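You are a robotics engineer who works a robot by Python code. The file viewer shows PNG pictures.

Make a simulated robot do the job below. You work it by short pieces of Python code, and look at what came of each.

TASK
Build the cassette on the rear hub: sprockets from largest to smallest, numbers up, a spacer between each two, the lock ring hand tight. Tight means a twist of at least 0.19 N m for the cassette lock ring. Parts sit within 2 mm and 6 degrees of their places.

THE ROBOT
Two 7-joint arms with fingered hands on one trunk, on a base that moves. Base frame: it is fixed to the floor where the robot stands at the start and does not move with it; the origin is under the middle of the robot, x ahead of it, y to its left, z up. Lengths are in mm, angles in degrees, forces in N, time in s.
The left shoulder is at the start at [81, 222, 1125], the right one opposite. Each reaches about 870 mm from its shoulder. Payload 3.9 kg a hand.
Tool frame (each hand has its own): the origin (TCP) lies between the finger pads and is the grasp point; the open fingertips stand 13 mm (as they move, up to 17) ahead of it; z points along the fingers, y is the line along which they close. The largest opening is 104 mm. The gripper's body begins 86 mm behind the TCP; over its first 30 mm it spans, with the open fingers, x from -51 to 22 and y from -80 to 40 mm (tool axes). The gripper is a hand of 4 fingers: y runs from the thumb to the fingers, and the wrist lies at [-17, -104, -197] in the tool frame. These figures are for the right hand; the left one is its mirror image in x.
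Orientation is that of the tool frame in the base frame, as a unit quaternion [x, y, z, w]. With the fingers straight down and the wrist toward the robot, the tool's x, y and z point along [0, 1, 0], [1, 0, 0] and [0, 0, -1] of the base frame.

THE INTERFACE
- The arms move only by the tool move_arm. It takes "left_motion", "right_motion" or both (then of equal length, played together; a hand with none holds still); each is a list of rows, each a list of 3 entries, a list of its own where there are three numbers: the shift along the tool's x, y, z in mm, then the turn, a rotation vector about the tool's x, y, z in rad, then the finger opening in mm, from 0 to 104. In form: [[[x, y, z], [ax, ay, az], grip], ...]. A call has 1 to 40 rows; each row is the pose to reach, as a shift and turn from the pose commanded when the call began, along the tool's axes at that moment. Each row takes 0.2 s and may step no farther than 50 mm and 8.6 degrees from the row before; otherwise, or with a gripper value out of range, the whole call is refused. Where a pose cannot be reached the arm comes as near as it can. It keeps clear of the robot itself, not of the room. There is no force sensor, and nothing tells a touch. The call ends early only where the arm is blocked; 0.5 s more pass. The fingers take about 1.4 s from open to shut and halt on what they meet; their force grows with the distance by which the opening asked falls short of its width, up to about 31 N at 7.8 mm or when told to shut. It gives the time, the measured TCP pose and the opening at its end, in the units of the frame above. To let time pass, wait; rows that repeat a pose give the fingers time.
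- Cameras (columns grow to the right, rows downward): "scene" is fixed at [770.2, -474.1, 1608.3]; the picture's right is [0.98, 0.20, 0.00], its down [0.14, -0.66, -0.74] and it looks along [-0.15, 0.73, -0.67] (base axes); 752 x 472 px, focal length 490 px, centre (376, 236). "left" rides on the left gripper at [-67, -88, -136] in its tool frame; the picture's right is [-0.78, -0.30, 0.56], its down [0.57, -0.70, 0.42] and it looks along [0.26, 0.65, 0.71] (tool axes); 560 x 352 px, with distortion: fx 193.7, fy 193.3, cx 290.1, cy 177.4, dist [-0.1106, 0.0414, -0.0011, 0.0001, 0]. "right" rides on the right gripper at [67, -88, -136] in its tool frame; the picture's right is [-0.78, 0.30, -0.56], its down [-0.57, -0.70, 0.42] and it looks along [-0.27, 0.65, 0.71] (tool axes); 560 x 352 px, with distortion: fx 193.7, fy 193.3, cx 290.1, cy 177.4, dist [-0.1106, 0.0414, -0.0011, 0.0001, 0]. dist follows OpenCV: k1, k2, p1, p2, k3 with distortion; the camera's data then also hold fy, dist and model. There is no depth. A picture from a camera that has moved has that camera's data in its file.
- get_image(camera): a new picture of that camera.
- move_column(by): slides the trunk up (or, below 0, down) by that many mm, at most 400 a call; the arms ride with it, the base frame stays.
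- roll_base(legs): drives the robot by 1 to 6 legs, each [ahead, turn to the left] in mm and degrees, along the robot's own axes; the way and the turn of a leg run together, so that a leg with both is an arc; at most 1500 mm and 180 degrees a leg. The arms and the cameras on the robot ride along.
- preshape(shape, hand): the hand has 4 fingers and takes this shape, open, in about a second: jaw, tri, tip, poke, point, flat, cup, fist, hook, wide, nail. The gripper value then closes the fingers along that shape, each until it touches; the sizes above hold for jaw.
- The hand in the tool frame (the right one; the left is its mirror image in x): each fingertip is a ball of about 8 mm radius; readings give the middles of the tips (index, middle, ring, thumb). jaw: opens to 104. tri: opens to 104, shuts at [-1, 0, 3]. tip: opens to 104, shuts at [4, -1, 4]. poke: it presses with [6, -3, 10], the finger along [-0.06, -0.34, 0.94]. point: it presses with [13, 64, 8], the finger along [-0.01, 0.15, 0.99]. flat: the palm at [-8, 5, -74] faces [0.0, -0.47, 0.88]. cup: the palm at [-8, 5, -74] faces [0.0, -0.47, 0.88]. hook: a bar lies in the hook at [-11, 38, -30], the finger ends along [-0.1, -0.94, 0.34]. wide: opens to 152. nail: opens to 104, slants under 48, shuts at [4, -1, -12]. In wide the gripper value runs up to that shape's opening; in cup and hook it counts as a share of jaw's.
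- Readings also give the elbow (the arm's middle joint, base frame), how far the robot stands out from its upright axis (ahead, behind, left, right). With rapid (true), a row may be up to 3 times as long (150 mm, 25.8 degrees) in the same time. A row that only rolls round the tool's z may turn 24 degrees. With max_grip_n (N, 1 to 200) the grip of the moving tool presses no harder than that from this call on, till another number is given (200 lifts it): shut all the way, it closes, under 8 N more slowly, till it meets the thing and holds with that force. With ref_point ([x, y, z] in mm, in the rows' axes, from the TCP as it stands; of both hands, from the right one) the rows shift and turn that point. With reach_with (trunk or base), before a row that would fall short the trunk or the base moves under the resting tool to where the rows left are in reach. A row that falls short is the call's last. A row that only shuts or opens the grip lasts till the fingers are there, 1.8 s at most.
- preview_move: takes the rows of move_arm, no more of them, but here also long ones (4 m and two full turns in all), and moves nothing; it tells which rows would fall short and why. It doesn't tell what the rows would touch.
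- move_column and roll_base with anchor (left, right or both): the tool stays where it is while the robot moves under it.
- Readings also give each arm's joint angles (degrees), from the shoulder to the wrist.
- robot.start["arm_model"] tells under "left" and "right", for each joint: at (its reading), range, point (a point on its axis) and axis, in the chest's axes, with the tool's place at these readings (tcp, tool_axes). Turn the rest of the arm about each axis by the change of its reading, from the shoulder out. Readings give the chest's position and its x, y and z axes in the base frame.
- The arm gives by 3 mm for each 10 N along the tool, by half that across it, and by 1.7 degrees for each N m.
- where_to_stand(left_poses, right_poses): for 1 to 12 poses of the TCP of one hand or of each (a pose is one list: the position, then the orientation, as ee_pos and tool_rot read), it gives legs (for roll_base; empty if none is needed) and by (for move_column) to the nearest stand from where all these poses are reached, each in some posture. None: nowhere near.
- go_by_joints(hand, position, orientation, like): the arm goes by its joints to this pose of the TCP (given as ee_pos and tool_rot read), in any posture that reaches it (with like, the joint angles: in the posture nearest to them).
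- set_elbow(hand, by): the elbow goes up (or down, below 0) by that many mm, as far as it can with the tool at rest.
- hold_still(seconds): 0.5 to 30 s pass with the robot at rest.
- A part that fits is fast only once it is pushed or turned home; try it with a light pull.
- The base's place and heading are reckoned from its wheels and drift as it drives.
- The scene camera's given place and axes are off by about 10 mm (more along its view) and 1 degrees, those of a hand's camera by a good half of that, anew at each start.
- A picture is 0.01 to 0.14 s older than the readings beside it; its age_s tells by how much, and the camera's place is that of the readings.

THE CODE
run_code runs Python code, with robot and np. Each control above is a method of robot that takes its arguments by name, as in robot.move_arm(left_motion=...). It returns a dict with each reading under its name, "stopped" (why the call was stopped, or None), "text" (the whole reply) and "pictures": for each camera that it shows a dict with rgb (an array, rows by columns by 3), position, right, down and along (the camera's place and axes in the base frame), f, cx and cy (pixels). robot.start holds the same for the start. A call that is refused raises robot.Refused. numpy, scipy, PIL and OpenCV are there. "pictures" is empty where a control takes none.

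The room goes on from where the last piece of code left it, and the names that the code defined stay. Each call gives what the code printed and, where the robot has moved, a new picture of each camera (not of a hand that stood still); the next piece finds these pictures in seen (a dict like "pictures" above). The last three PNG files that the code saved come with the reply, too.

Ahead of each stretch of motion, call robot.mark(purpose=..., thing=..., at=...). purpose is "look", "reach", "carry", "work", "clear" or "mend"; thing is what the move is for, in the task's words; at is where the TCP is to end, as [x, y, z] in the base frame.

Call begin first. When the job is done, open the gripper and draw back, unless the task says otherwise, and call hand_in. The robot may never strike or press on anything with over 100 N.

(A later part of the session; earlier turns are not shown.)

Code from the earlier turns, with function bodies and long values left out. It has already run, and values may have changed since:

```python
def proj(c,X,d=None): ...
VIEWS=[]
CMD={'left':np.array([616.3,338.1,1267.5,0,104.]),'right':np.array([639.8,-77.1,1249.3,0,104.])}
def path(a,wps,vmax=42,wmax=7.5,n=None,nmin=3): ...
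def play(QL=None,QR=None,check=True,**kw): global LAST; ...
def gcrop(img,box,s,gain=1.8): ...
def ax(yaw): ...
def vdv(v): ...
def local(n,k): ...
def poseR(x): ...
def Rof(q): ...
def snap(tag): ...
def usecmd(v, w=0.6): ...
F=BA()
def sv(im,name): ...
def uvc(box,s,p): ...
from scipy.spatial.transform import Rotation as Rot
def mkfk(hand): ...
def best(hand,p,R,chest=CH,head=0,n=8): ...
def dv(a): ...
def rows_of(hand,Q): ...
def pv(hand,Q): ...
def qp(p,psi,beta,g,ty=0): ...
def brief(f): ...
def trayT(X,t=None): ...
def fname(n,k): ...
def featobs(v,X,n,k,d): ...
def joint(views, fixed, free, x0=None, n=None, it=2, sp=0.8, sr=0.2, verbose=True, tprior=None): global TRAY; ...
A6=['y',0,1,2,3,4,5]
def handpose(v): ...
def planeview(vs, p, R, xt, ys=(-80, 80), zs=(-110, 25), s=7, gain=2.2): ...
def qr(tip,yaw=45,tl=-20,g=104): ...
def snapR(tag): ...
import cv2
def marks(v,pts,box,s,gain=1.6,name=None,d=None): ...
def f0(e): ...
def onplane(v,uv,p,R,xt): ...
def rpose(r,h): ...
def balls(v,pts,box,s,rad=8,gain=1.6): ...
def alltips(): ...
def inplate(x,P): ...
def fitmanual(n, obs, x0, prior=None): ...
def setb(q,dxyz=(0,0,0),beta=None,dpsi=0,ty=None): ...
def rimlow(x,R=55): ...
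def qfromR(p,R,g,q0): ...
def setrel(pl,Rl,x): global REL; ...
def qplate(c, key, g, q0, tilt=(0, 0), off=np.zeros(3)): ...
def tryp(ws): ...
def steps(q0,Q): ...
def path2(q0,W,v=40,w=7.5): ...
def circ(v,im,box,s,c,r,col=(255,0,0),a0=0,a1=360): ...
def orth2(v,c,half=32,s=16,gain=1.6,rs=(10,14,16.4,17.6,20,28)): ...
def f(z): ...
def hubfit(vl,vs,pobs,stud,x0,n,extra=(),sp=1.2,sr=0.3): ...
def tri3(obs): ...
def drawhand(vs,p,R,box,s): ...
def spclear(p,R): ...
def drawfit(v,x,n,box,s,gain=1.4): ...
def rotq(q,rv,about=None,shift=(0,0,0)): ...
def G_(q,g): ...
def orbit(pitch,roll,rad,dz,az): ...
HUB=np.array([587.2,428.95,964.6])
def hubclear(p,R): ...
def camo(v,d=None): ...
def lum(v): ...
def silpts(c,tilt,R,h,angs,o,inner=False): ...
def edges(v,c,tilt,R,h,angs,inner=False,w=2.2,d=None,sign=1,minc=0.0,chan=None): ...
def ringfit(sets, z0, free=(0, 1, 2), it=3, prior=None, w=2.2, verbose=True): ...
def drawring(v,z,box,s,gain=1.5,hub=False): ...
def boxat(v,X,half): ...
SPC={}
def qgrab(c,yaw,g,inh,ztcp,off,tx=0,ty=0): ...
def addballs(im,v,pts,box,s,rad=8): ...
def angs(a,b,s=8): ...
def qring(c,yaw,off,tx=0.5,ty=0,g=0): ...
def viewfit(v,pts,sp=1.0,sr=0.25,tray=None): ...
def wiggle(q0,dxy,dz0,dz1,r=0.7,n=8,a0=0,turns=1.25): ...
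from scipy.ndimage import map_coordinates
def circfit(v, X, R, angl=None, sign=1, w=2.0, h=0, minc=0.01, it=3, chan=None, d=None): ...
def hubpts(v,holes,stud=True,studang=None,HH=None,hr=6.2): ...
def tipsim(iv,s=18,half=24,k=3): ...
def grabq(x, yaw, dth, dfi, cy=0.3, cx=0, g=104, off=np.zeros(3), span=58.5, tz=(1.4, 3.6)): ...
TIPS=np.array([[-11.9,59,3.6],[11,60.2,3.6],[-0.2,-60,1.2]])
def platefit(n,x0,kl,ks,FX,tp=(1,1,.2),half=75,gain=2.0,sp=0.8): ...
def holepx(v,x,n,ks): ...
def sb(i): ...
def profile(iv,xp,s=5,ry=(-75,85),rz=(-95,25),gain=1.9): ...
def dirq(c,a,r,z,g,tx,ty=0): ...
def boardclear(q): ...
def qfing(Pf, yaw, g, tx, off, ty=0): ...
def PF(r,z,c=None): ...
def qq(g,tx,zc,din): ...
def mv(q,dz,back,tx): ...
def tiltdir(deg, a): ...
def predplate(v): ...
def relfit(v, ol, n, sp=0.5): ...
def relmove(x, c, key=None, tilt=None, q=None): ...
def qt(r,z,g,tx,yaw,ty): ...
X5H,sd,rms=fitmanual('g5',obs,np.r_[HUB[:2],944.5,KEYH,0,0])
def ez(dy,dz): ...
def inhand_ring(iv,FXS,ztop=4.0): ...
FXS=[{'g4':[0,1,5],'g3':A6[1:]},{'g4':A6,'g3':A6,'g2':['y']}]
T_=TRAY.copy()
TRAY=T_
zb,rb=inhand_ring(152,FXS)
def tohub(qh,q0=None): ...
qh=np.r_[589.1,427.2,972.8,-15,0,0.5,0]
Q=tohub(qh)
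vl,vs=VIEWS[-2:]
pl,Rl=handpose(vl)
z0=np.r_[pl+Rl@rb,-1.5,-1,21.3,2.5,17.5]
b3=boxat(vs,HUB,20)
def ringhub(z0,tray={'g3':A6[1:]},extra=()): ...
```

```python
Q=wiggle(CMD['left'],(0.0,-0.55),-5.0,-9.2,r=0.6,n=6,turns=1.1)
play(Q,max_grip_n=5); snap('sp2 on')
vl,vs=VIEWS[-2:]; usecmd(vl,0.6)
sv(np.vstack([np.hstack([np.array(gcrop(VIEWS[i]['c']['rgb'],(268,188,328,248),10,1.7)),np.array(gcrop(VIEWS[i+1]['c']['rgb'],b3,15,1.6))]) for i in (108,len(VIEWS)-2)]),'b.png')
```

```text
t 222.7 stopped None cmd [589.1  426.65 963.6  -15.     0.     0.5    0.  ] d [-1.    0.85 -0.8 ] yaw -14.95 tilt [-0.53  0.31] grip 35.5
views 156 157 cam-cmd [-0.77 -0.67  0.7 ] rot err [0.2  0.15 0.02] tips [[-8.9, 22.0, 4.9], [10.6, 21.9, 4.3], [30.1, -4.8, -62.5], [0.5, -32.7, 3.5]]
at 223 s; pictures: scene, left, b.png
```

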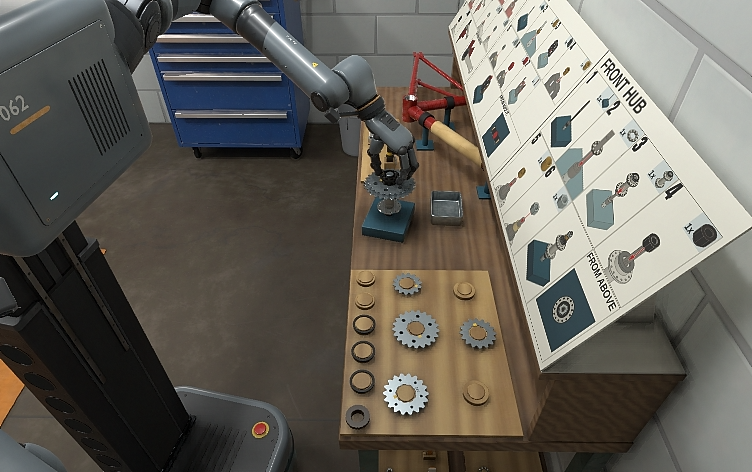

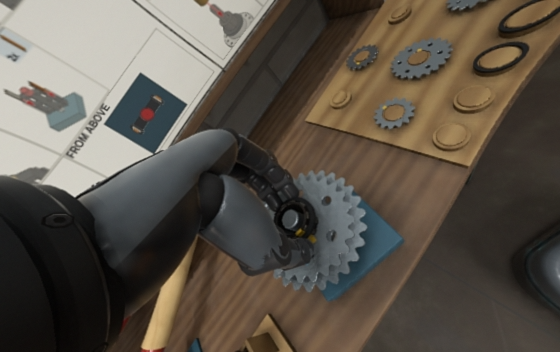

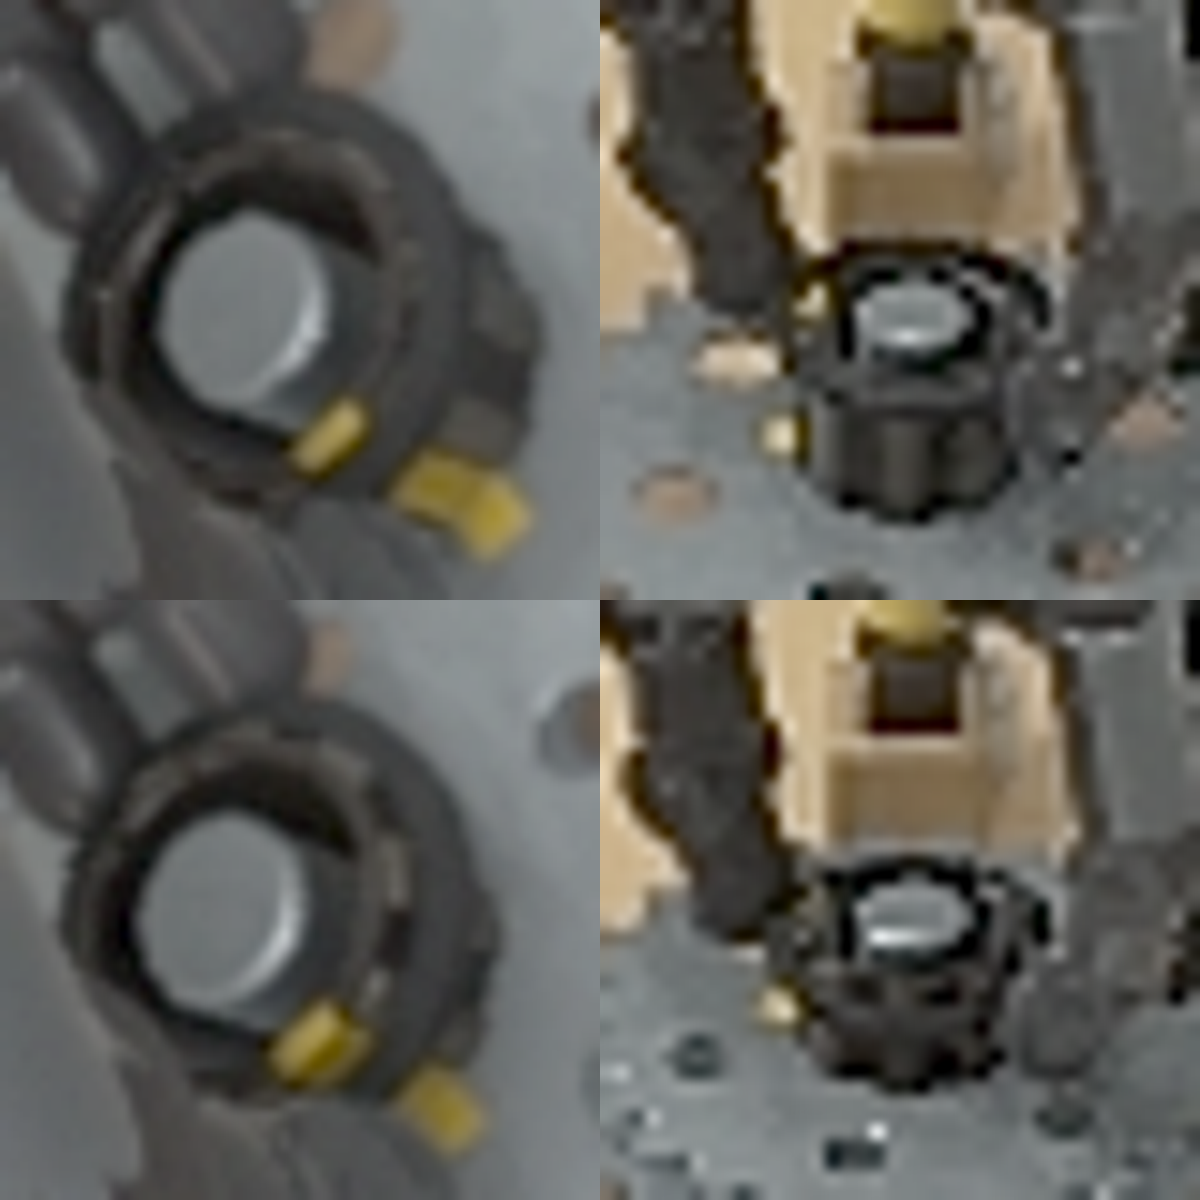

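```python
def corner(v,X,half=8):
    g=np.float32(cv2.cvtColor(v['c']['rgb'],cv2.COLOR_RGB2GRAY)); u=proj(v['c'],np.array(X,float),v.get('d',vdv(v)))[0]
    return u
ims=[]; CV=(130,132,136,154,121,149); X0_=np.array([829,311,828.3])
for i in CV:
    v=VIEWS[i]; b=boxat(v,X0_,10); ims.append(np.array(gcrop(v['c']['rgb'],b,15,1.5))); print(i,b)
sv(np.hstack(ims),'a.png')
c4=trayT(F['g4']); print(c4,TRAY)
sv(orth2(VIEWS[130],c4,half=52,s=8,gain=1.3,rs=(14.6,16.4,38,44)),'b.png')
```

```text
130 (339, 299, 359, 319)
132 (330, 293, 350, 313)
136 (329, 277, 349, 297)
154 (297, 112, 317, 132)
121 (477, 261, 497, 281)
149 (477, 261, 497, 281)
[701.39 120.93 838.14] [-2.14  1.68  0.03]
at 223 s; pictures: a.png, b.png
```

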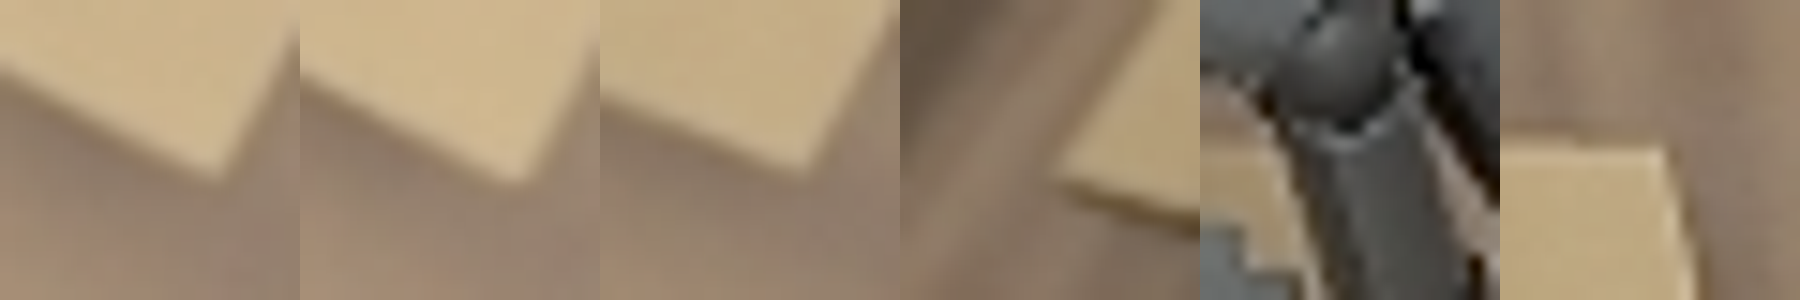

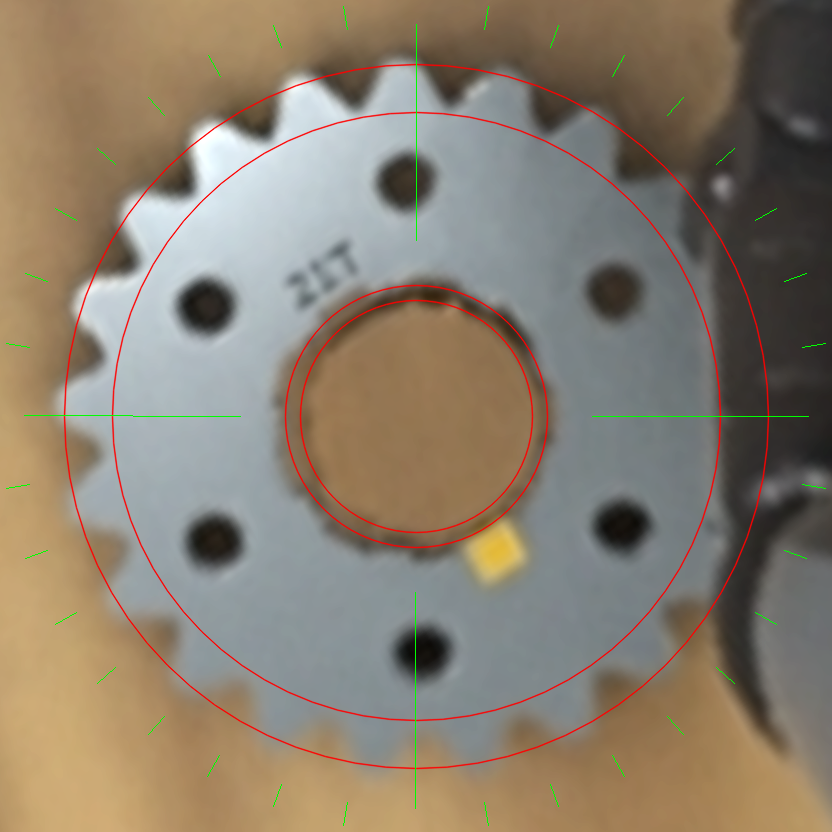

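```python
P_={130:(220,183),132:(220,188),136:(205,177),154:(152,178),149:(165,148)}
ob=[(VIEWS[i],uvc(boxat(VIEWS[i],X0_,10),15,p)) for i,p in P_.items()]
print(tri3(ob)); print(tri3([ob[0],ob[1],ob[4]]),tri3([ob[3],ob[4]]))
v=VIEWS[130]; c=np.r_[SPC[1][:2]+[-0.5,0.3],838.1]; b=boxat(v,c-[0,0,4],36); im=np.array(gcrop(v['c']['rgb'],b,12,1.2)); A=np.linspace(0,360,91)
for r_,zz,col in ((16.2,838.1,(255,0,0)),(21.5,836.1,(0,255,0)),(21.5,828.3,(0,0,255))):
    uv=proj(v['c'],np.array([np.r_[c[:2],zz]+r_*dv(a) for a in A]),v['d']); cv2.polylines(im,[(((uv+0.5-b[:2])*12)*16).astype(np.int32)],False,col,1,cv2.LINE_AA,4)
sv(np.hstack([im,np.array(gcrop(v['c']['rgb'],b,12,1.0))]),'a.png')
```

```text
(array([828.35, 314.28, 827.86]), [0.5, 0.3, 0.1, 0.6, 0.7])
(array([828.83, 315.05, 826.55]), [0.3, 0.1, 0.4]) (array([828.73, 313.77, 827.81]), [0.4, 0.4])
at 223 s; pictures: a.png
```

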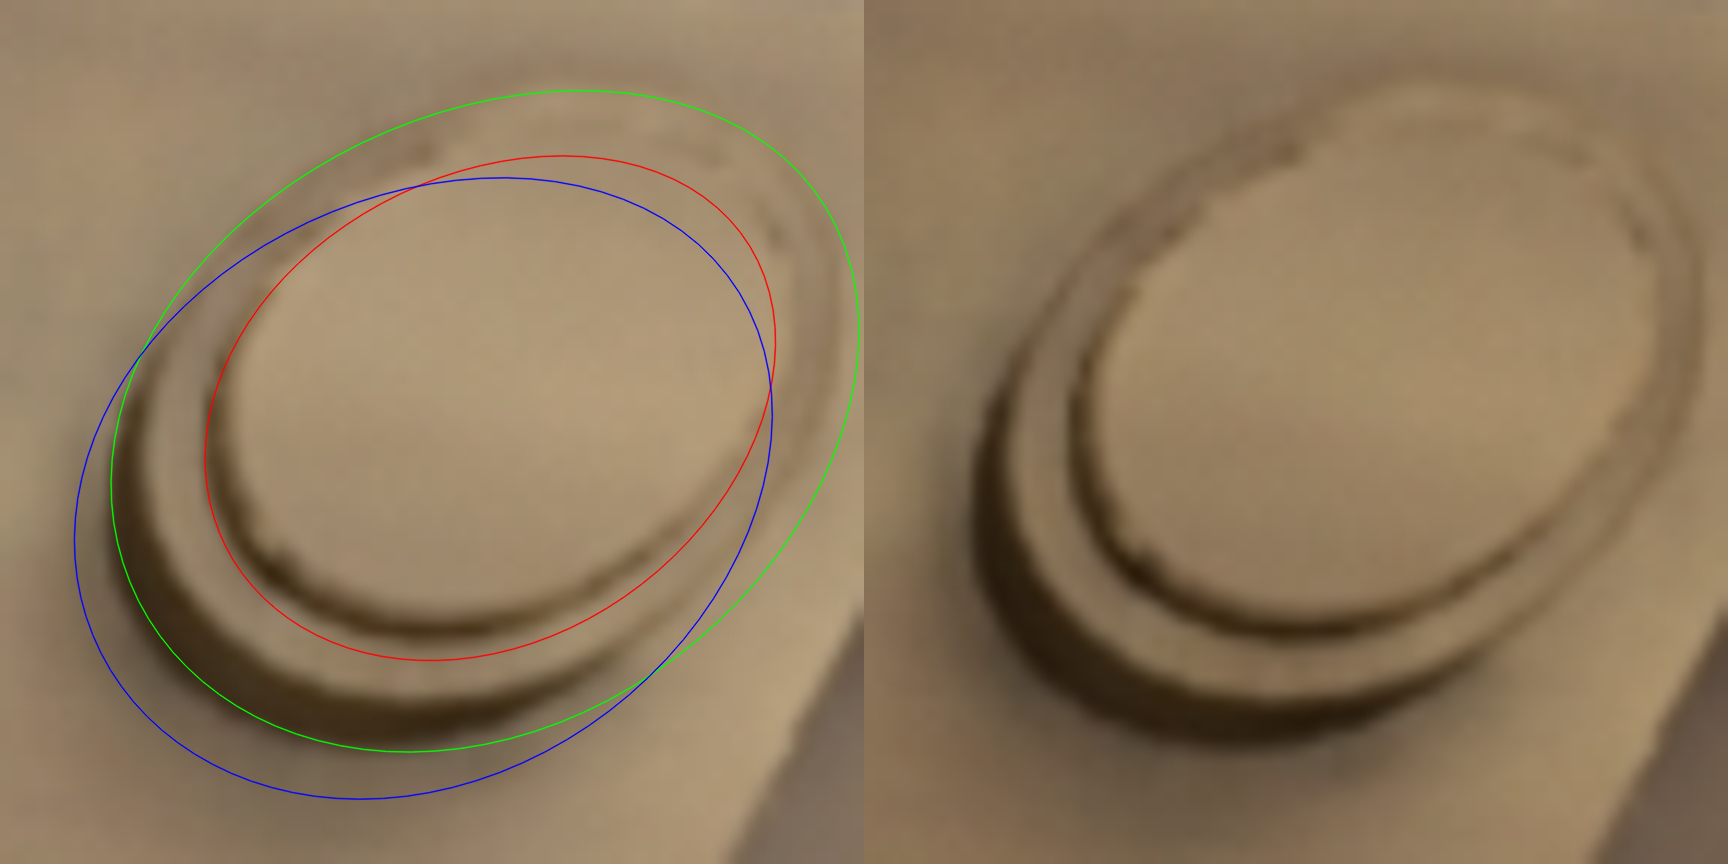

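```python
q0=CMD['left']; ql=setb(q0,(-0.1,0,-4.8))
play(np.array([setb(q0,(0,0,-2.5)),ql]),max_grip_n=5)
robot.mark(purpose='clear',thing='spacer',at=[589.0,426.6,986.0])
Q=np.array([G_(ql,50),G_(setb(ql,(0,0,4)),54),G_(setb(ql,(0,0,14)),58),G_(setb(ql,(1,-1,27)),64)])
off=np.array([0,-0.3,1.2])
qh=qgrab(c4,41.3,104,(0,5.5),857,off,tx=1.0); print(qh)
W=[np.r_[598,400,993,-10,70,.5,0],np.r_[640,290,965,12,88,.7,0],np.r_[682,160,900,35,104,1,0],setb(qh,(-2,6,15),dpsi=-1),qh]
Q2=path2(Q[-1],W); print(len(Q2),tryp(np.vstack([Q,Q2])))
play(Q,max_grip_n=5)
robot.mark(purpose='reach',thing='third sprocket',at=[float(qh[0]),float(qh[1]),841.5])
play(Q2); snap('g4 hover'); vl,vs=VIEWS[-2:]; usecmd(vl,0.6)
sv(gcrop(vs['c']['rgb'],boxat(vs,HUB-[0,0,15],36),14,1.3),'b.png')
print({k:np.round(proj(vl['c'],trayT(F[fname('g4',k)]),vdv(vl))[0]) for k in A6},{k:np.round(proj(vl['c'],trayT(F[fname('g3',k)]),vdv(vl))[0]) for k in A6})
```

```text
t 223.4 stopped None cmd [589.   426.65 958.8  -15.     0.     0.5    0.  ] d [0.6  0.15 0.4 ] yaw -14.95 tilt [-0.46  0.22] grip 35.5
[697.26 117.6  855.8   41.3  104.     1.     0.  ]
11 every row is in reach
t 225.5 stopped None cmd [590.   425.65 985.8  -15.    64.     0.5    0.  ] d [1.7  1.05 0.5 ] yaw -14.95 tilt [-0.46  0.22] grip 63.3
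t 228.2 stopped None cmd [697.26 117.6  855.8   41.3  104.     1.     0.  ] d [-0.16 -0.4   0.6 ] yaw 41.33 tilt [-0.74 -0.8 ] grip 103.3
views 158 159 cam-cmd [ 1.35 -1.53  1.05] rot err [-0.05 -0.18  0.08] tips [[-12.0, 57.9, 2.5], [10.8, 59.2, 3.6], [29.8, -7.0, -53.7], [-0.8, -60.0, 1.0]]
{'y': array([315., 208.]), 0: array([317., 192.]), 1: array([292., 190.]), 2: array([275., 212.]), 3: array([280., 239.]), 4: array([305., 246.]), 5: array([326., 220.])} {'y': array([530., 283.]), 0: array([593., 292.]), 1: array([567., 229.]), 2: array([490., 200.]), 3: array([444., 216.]), 4: array([444., 257.]), 5: array([501., 295.])}
at 228 s; pictures: scene, left, b.png
```

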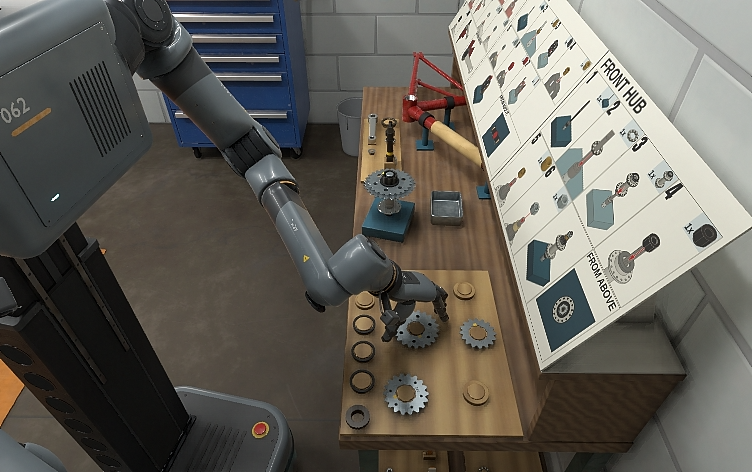

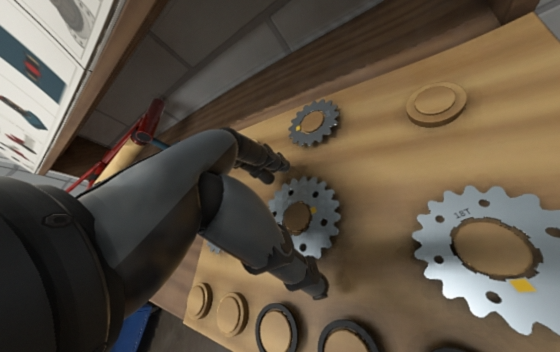

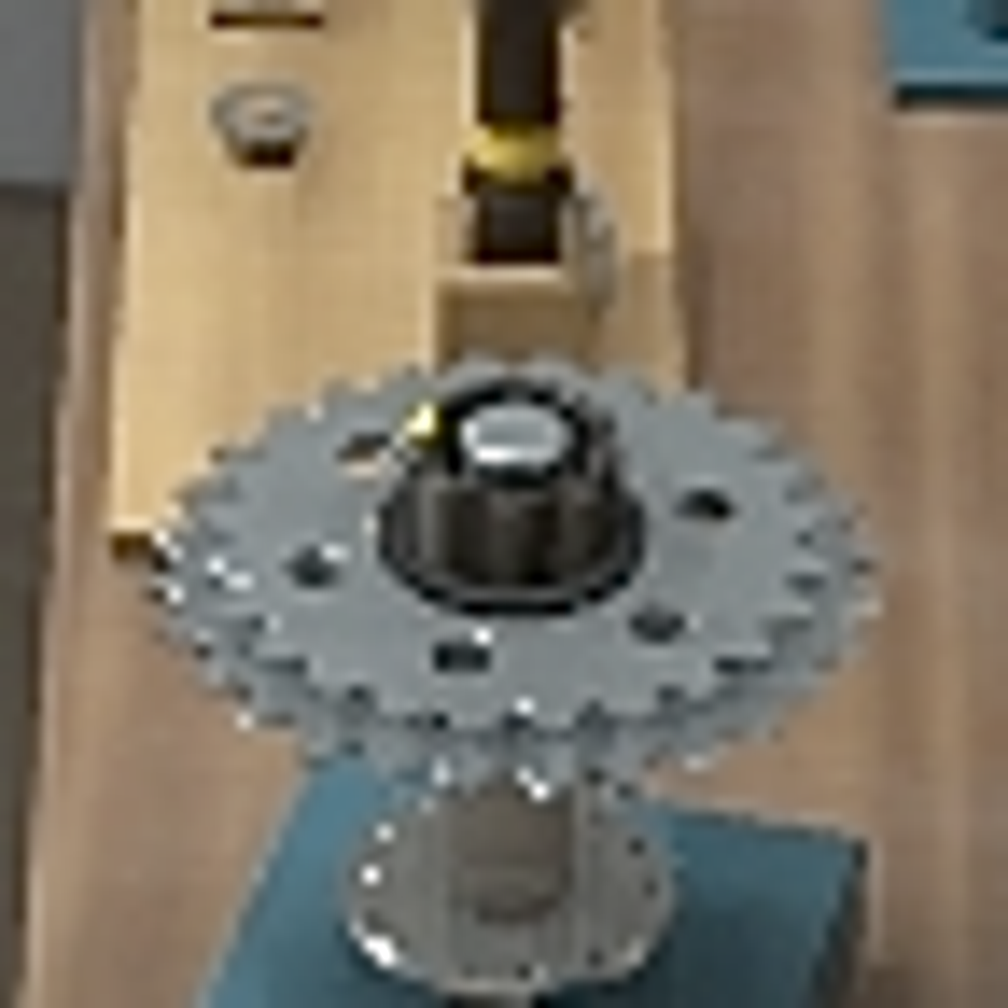

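```python
joint([vl,vs],[{'g4':['y',0,1,4,5],'g3':['y',2,3,4,5],'g2':['y']},{'g3':A6,'g4':[0,1,5,4],'g2':['y']}],None,tprior=np.array([.5,.5,.1]))
pl,Rl=handpose(vl); c4=trayT(F['g4']); print('true-cmd',pl-CMD['left'][:3],np.degrees(Rot.from_matrix(Rof(CMD['left']).T@Rl).as_rotvec()),'plate in hand',Rl.T@(c4-pl),pl)
X4=np.r_[c4,-58.15+TRAY[2],0,0]
bx=boxat(vl,c4,70); sv(addballs(drawfit(vl,X4,'g4',bx,7,2.0),vl,pl+TIPS@Rl.T,bx,7),'a.png')
```

```text
tray [-2.01  1.46 -0.03] rms 0.21 bad [(1, 'g2', 'y', array([-0. , -0.7]))]
 view err [ 2.24 -1.93 -1.82  0.09 -0.01 -0.03]
true-cmd [ 1.6  -3.31  0.94] [-0.14 -0.22  0.1 ] plate in hand [ 3.16  6.53 18.49] [698.86 114.29 856.74]
at 228 s; pictures: a.png
```

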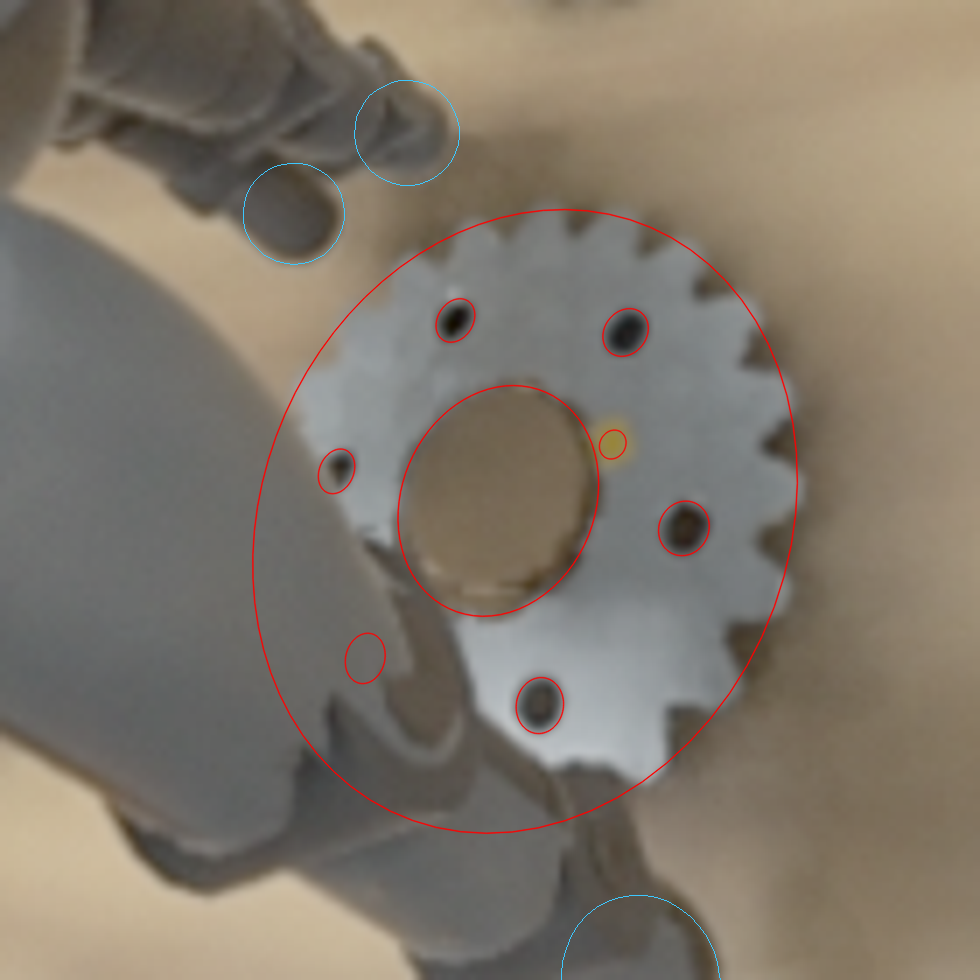

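```python
q0=CMD['left']; xh,yh=ax(41.3); d=2.8*xh+0.6*yh
qg=setb(q0,d+[0,0,-14.6]); qg[5]=1.4
play(np.vstack([path(q0,[setb(q0,d*0.9+[0,0,-5]),qg],n=4)]))
play(np.array([G_(qg,0),G_(qg,0),G_(qg,0)]),max_grip_n=7); snap('g4 closed')
vl,vs=VIEWS[-2:]; usecmd(vl,0.6)
FX=[{'g3':['y',2,3,4],'g2':['y']},{'g3':A6,'g2':['y']}]
x=platefit('g4',X4,['y',0,1,4,5],[0,5],FX,tp=(1,1,.1),half=65); print('peg',trayT(F['g4']))
```

```text
t 229.3 stopped None cmd [695.86 120.1  841.2   41.3  104.     1.4    0.  ] d [-0.06 -0.6   1.2 ] yaw 41.33 tilt [-1.1  -0.76] grip 103.3
t 231.0 stopped None cmd [695.86 120.1  841.2   41.3    0.     1.4    0.  ] d [ 0.14 -0.6   0.9 ] yaw 41.33 tilt [-1.05 -0.66] grip 84.5
views 160 161 cam-cmd [-1.71 -1.26  1.69] rot err [-0.16  0.31 -0.07] tips [[-12.2, 53.1, 5.2], [10.7, 51.5, 4.2], [29.4, -6.6, -58.7], [-0.1, -45.1, 2.6]]
tray [-1.67  1.6  -0.15] rms 0.4 bad [(0, 'g3', 'y', array([-1.7,  0.2])), (0, 'g3', 2, array([ 0.7, -0.4])), (0, None, 0, array([-0.1, -0.8]))]
 view err [ 1.98 -0.8  -0.89  0.73  0.09 -0.23]
 pose [701.   116.77 840.87 -56.86  -2.85  -0.64] sd [0.33 0.83 1.01 0.33 0.88 0.72]
true-cmd [ 2.23 -2.6   0.37] in hand [-2.46  1.72  0.69] normal in tool (deg) [2.44 0.73]
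[[  52.3   30.6   -4.3]
 [  51.6   56.    -2.3]
 [  46.9 -141.9   -2.4]]
peg [701.89 120.9  838.14]
at 231 s; pictures: scene, left, a.png
```

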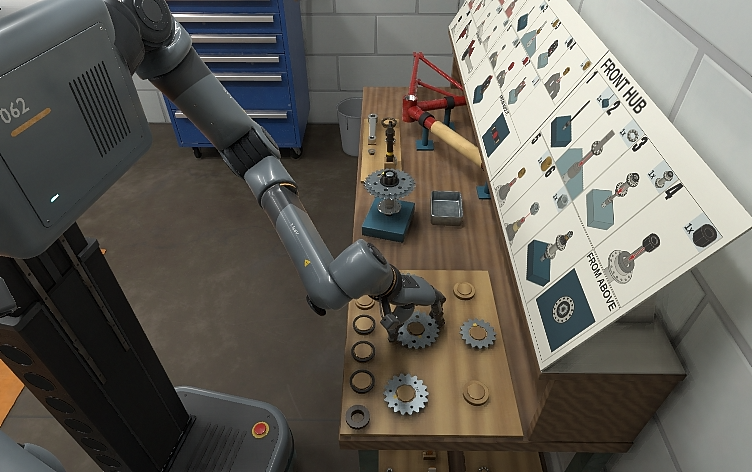

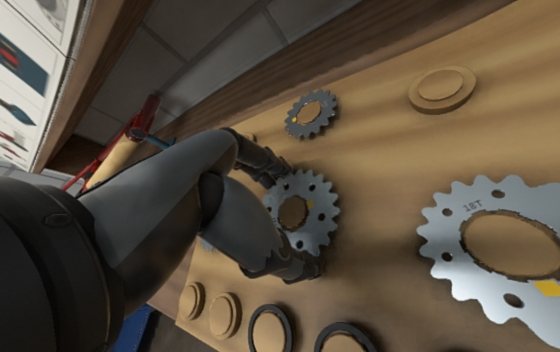

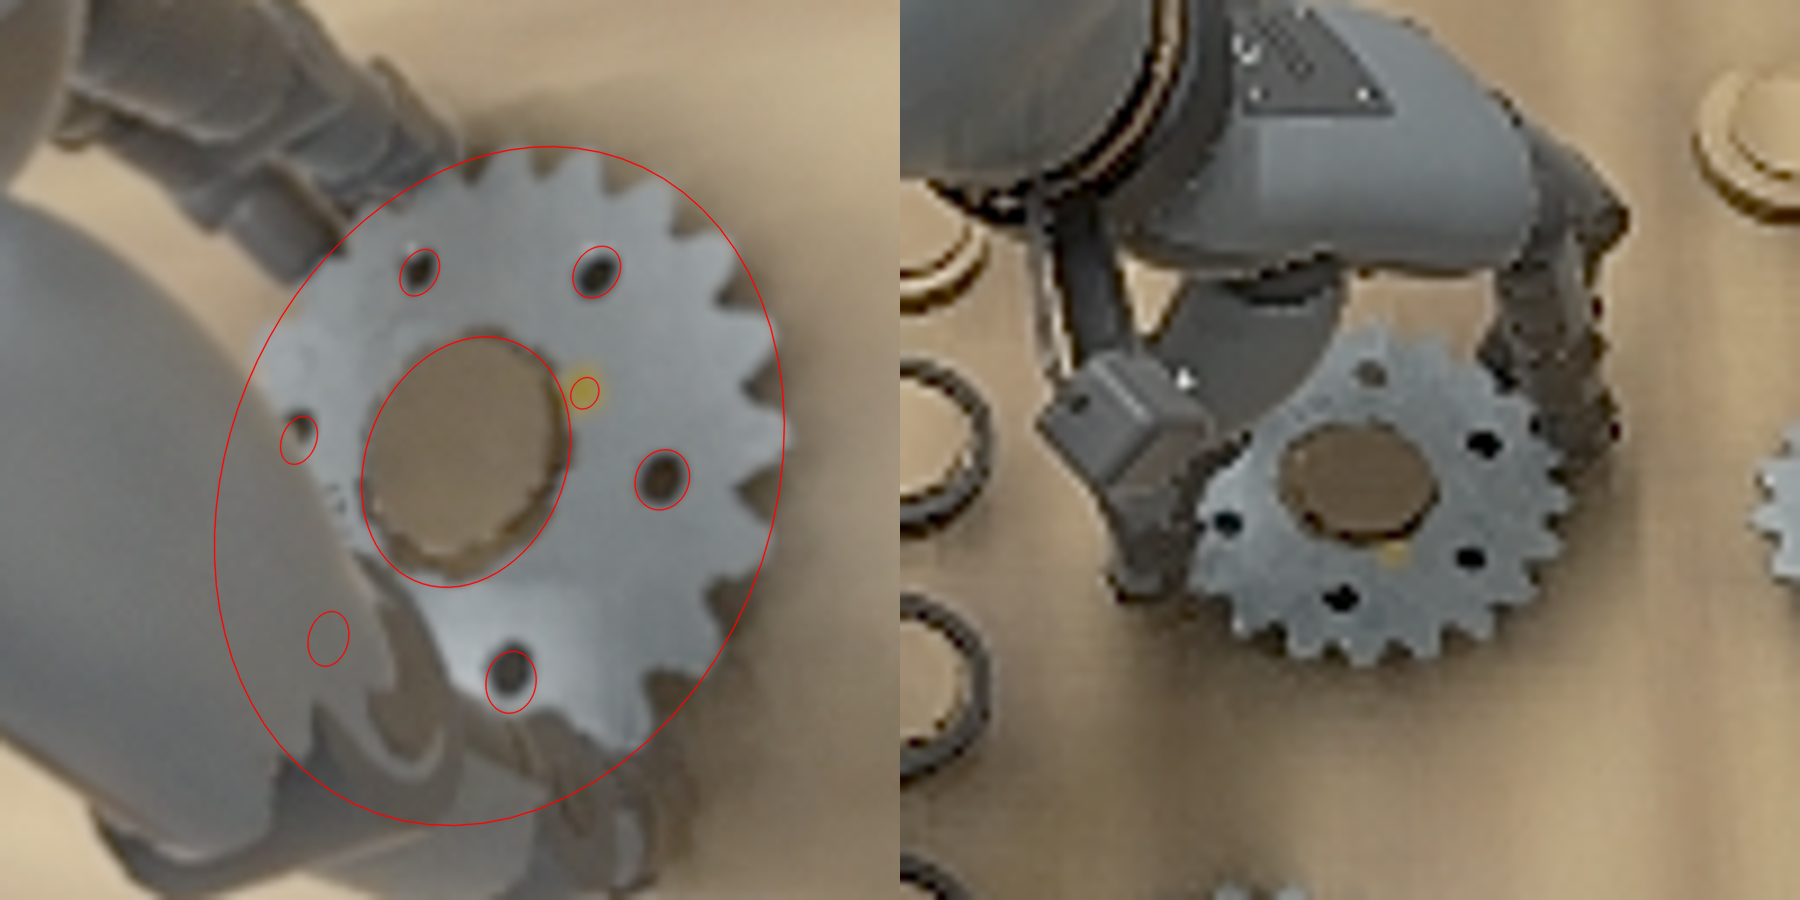

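```python
TRAY=np.array([-2.05,1.5,0.0]); vl.pop('d',None)
FX=[{'g3':[2,3,4],'g2':['y']},{'g3':A6,'g2':['y']}]
vl['e0']=vl['e0']+np.array([1.3,-2.2,0])
x=platefit('g4',X4+[-1,-1,0,0,0,0],['y',0,1,4,5],['y',0,1,2,4,5],FX,tp=(1,1,.1),half=65,sp=0.8); print('peg',trayT(F['g4']))
P0=holepx(vl,x,'g4',[0,1,4,5])
```

```text
tray [-1.68  1.55 -0.13] rms 0.52 bad [(0, None, 4, array([ 0.1, -3.2]))]
 view err [-0.68 -1.46 -0.78  0.19  0.07  0.03]
 pose [701.19 118.48 840.21 -57.12  -0.69   0.66] sd [0.19 0.7  0.93 0.28 0.63 0.61]
true-cmd [ 1.8  -2.72  1.74] in hand [-1.51  3.43  2.65] normal in tool (deg) [ 0.3  -0.19]
[[  50.8   29.1   -2.8]
 [  49.6   55.5   -1.6]
 [  48.5 -140.4    0.2]]
peg [701.88 120.85 838.14]
at 231 s; pictures: a.png
```

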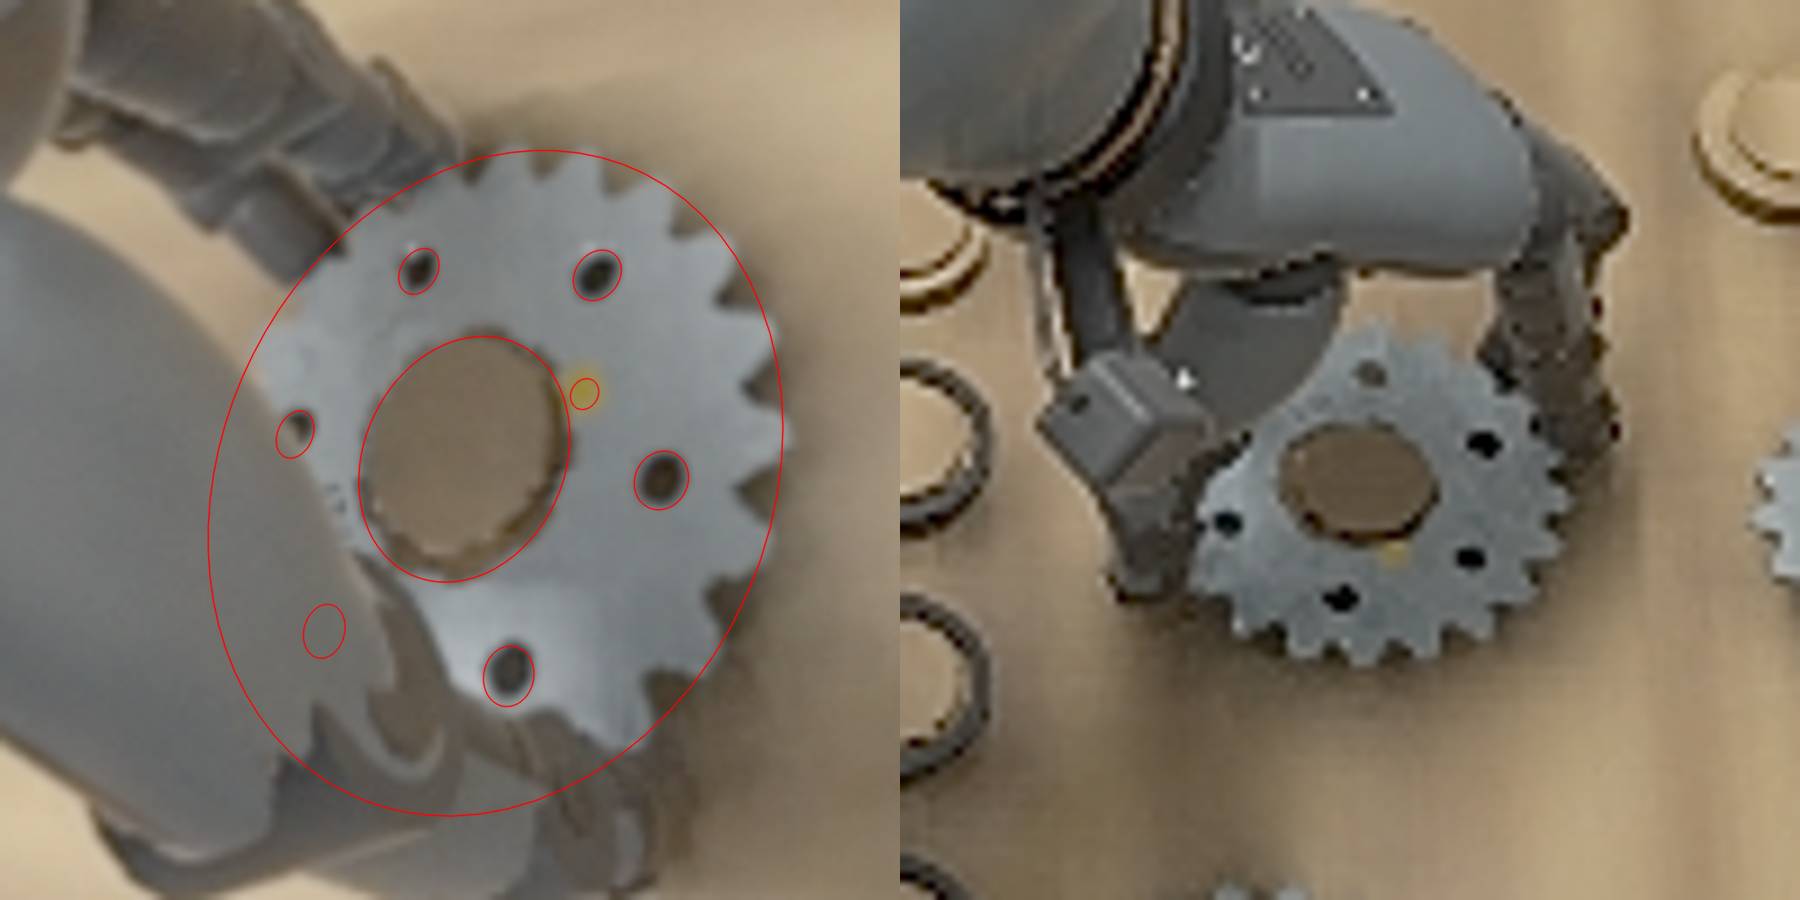

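```python
def blobpx(v,uvs,rad=3.6):
    out=[]; L=lum(v)
    for u in uvs:
        u=np.array(u,float)
        for _ in range(4):
            g=np.arange(-rad,rad+.01,.25); A,B_=np.meshgrid(g,g); m=A**2+B_**2<=rad**2
            I=map_coordinates(L,[u[1]+B_,u[0]+A],order=1); w=np.clip(np.percentile(I[m],60)-I,0,None)*m
            u=u+[(w*A).sum()/w.sum(),(w*B_).sum()/w.sum()]
        out.append(u)
    return np.array(out)
VG=vl; bxg=boxat(vl,x[:3],65); U0=[uvc(bxg,450/65,p) for p in ((597,275),(420,271),(510,675),(662,479))]; P0=blobpx(vl,U0)
q0=CMD['left']
def ez(dy,dz): return setb(q0,np.array([0,0,dz])+dy*yh)
robot.mark(purpose='carry',thing='third sprocket',at=[587.0,429.0,964.0])
play(np.array([ez(0.7,0.5),ez(0.8,1.6),ez(0.8,3)]),max_grip_n=7); snap('g4 test')
vl,vs=VIEWS[-2:]; usecmd(vl,0.6); print(blobpx(vl,P0)-P0)
sv(np.hstack([np.array(gcrop(VG['c']['rgb'],bxg,5,2)),np.array(gcrop(vl['c']['rgb'],bxg,5,2)),np.array(gcrop(vs['c']['rgb'],boxat(vs,x[:3],41),8,1.4))[:650]]),'a.png')
```

```text
t 232.1 stopped None cmd [696.46 120.63 844.2   41.3    0.     1.4    0.  ] d [-0.76  0.37  0.6 ] yaw 41.33 tilt [-1.35 -0.77] grip 85.0
views 162 163 cam-cmd [-0.84 -2.6  -0.09] rot err [ 0.12  0.17 -0.04] tips [[-12.2, 51.8, 4.7], [10.3, 50.1, 3.9], [29.7, -4.5, -64.2], [-0.1, -45.1, 2.6]]
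[[1.06 0.32]
 [0.47 0.44]
 [2.5  0.64]
 [1.82 0.58]]
at 232 s; pictures: scene, a.png
```

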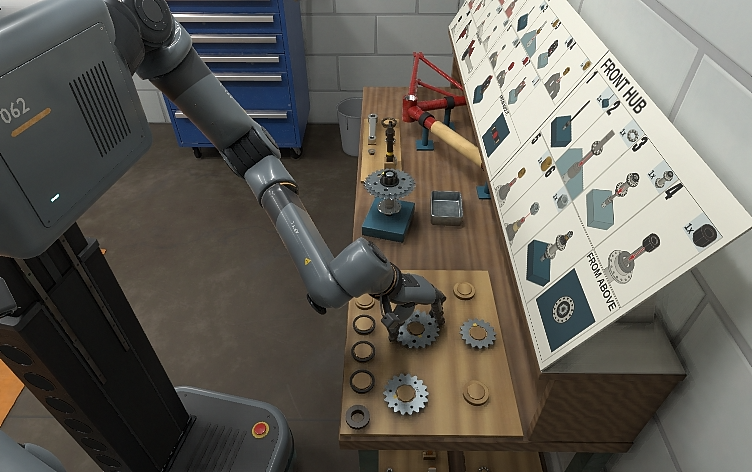

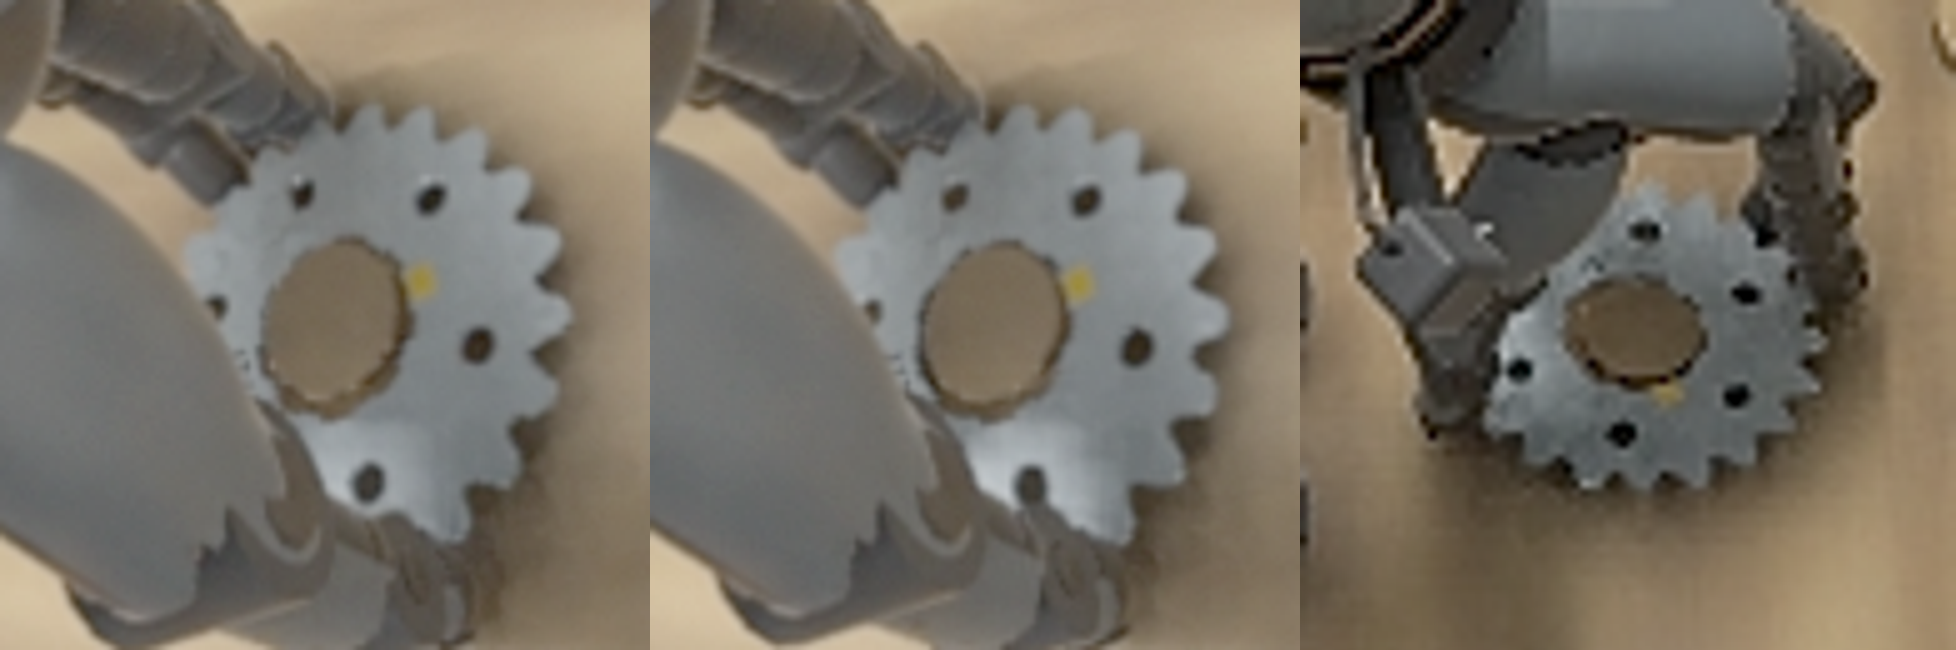

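```python
vl['e0']=vl['e0']+np.array([1.3,-2.2,0])
for v,s_ in ((VIEWS[160],VIEWS[161]),(vl,vs)):
    joint([v,s_],[{'g3':[2,3,4],'g2':['y']},{'g3':A6,'g2':['y']}],None,tprior=np.array([.3,.3,.05]),verbose=False)
    Pl=blobpx(v,P0); Ps=blobpx(s_,[proj(s_['c'],X4[:3]+poseR(X4)@local('g4',k),vdv(s_))[0] for k in (0,1,2,4,5)],rad=2.8)
    obs=[(v,k,u) for k,u in zip((0,1,4,5),Pl)]+[(s_,k,u) for k,u in zip((0,1,2,4,5),Ps)]
    xx,sd,rms=fitmanual('g4',obs,X4,prior=np.array([3,3,.7,5,5,5])); pl,Rl=handpose(v)
    print(xx,sd,round(rms,2),'tcp',pl,'\n',np.round(inplate(xx,pl+np.array(v['r']['left_fingertips'])[[0,1,3]]@Rl.T),1))
BT=(255,215,345,305)
sv(np.vstack([np.hstack([np.array(gcrop(VIEWS[i]['c']['rgb'],BT,7,2.3)) for i in (158,160,162)]),np.hstack([np.array(gcrop(VIEWS[i+1]['c']['rgb'],(378,312,408,342+6),21,2.0)) for i in (158,160,162)])]),'a.png')
```

```text
[701.49 119.65 838.09 -57.04  -0.11   0.32] [0.12 0.33 0.46 0.29 0.61 0.65] 0.12 tcp [697.45 117.33 842.86] 
 [[  49.7   28.2   -1.2]
 [  48.3   55.2   -0.2]
 [  49.7 -139.7    2.8]]
[701.3  120.23 838.38 -56.58   0.75  -1.23] [0.12 0.32 0.46 0.29 0.64 0.69] 0.12 tcp [697.33 118.55 844.89] 
 [[  48.8   28.4   -0.7]
 [  47.4   55.5    0.3]
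 [  49.1 -140.2    6.3]]
at 232 s; pictures: a.png
```

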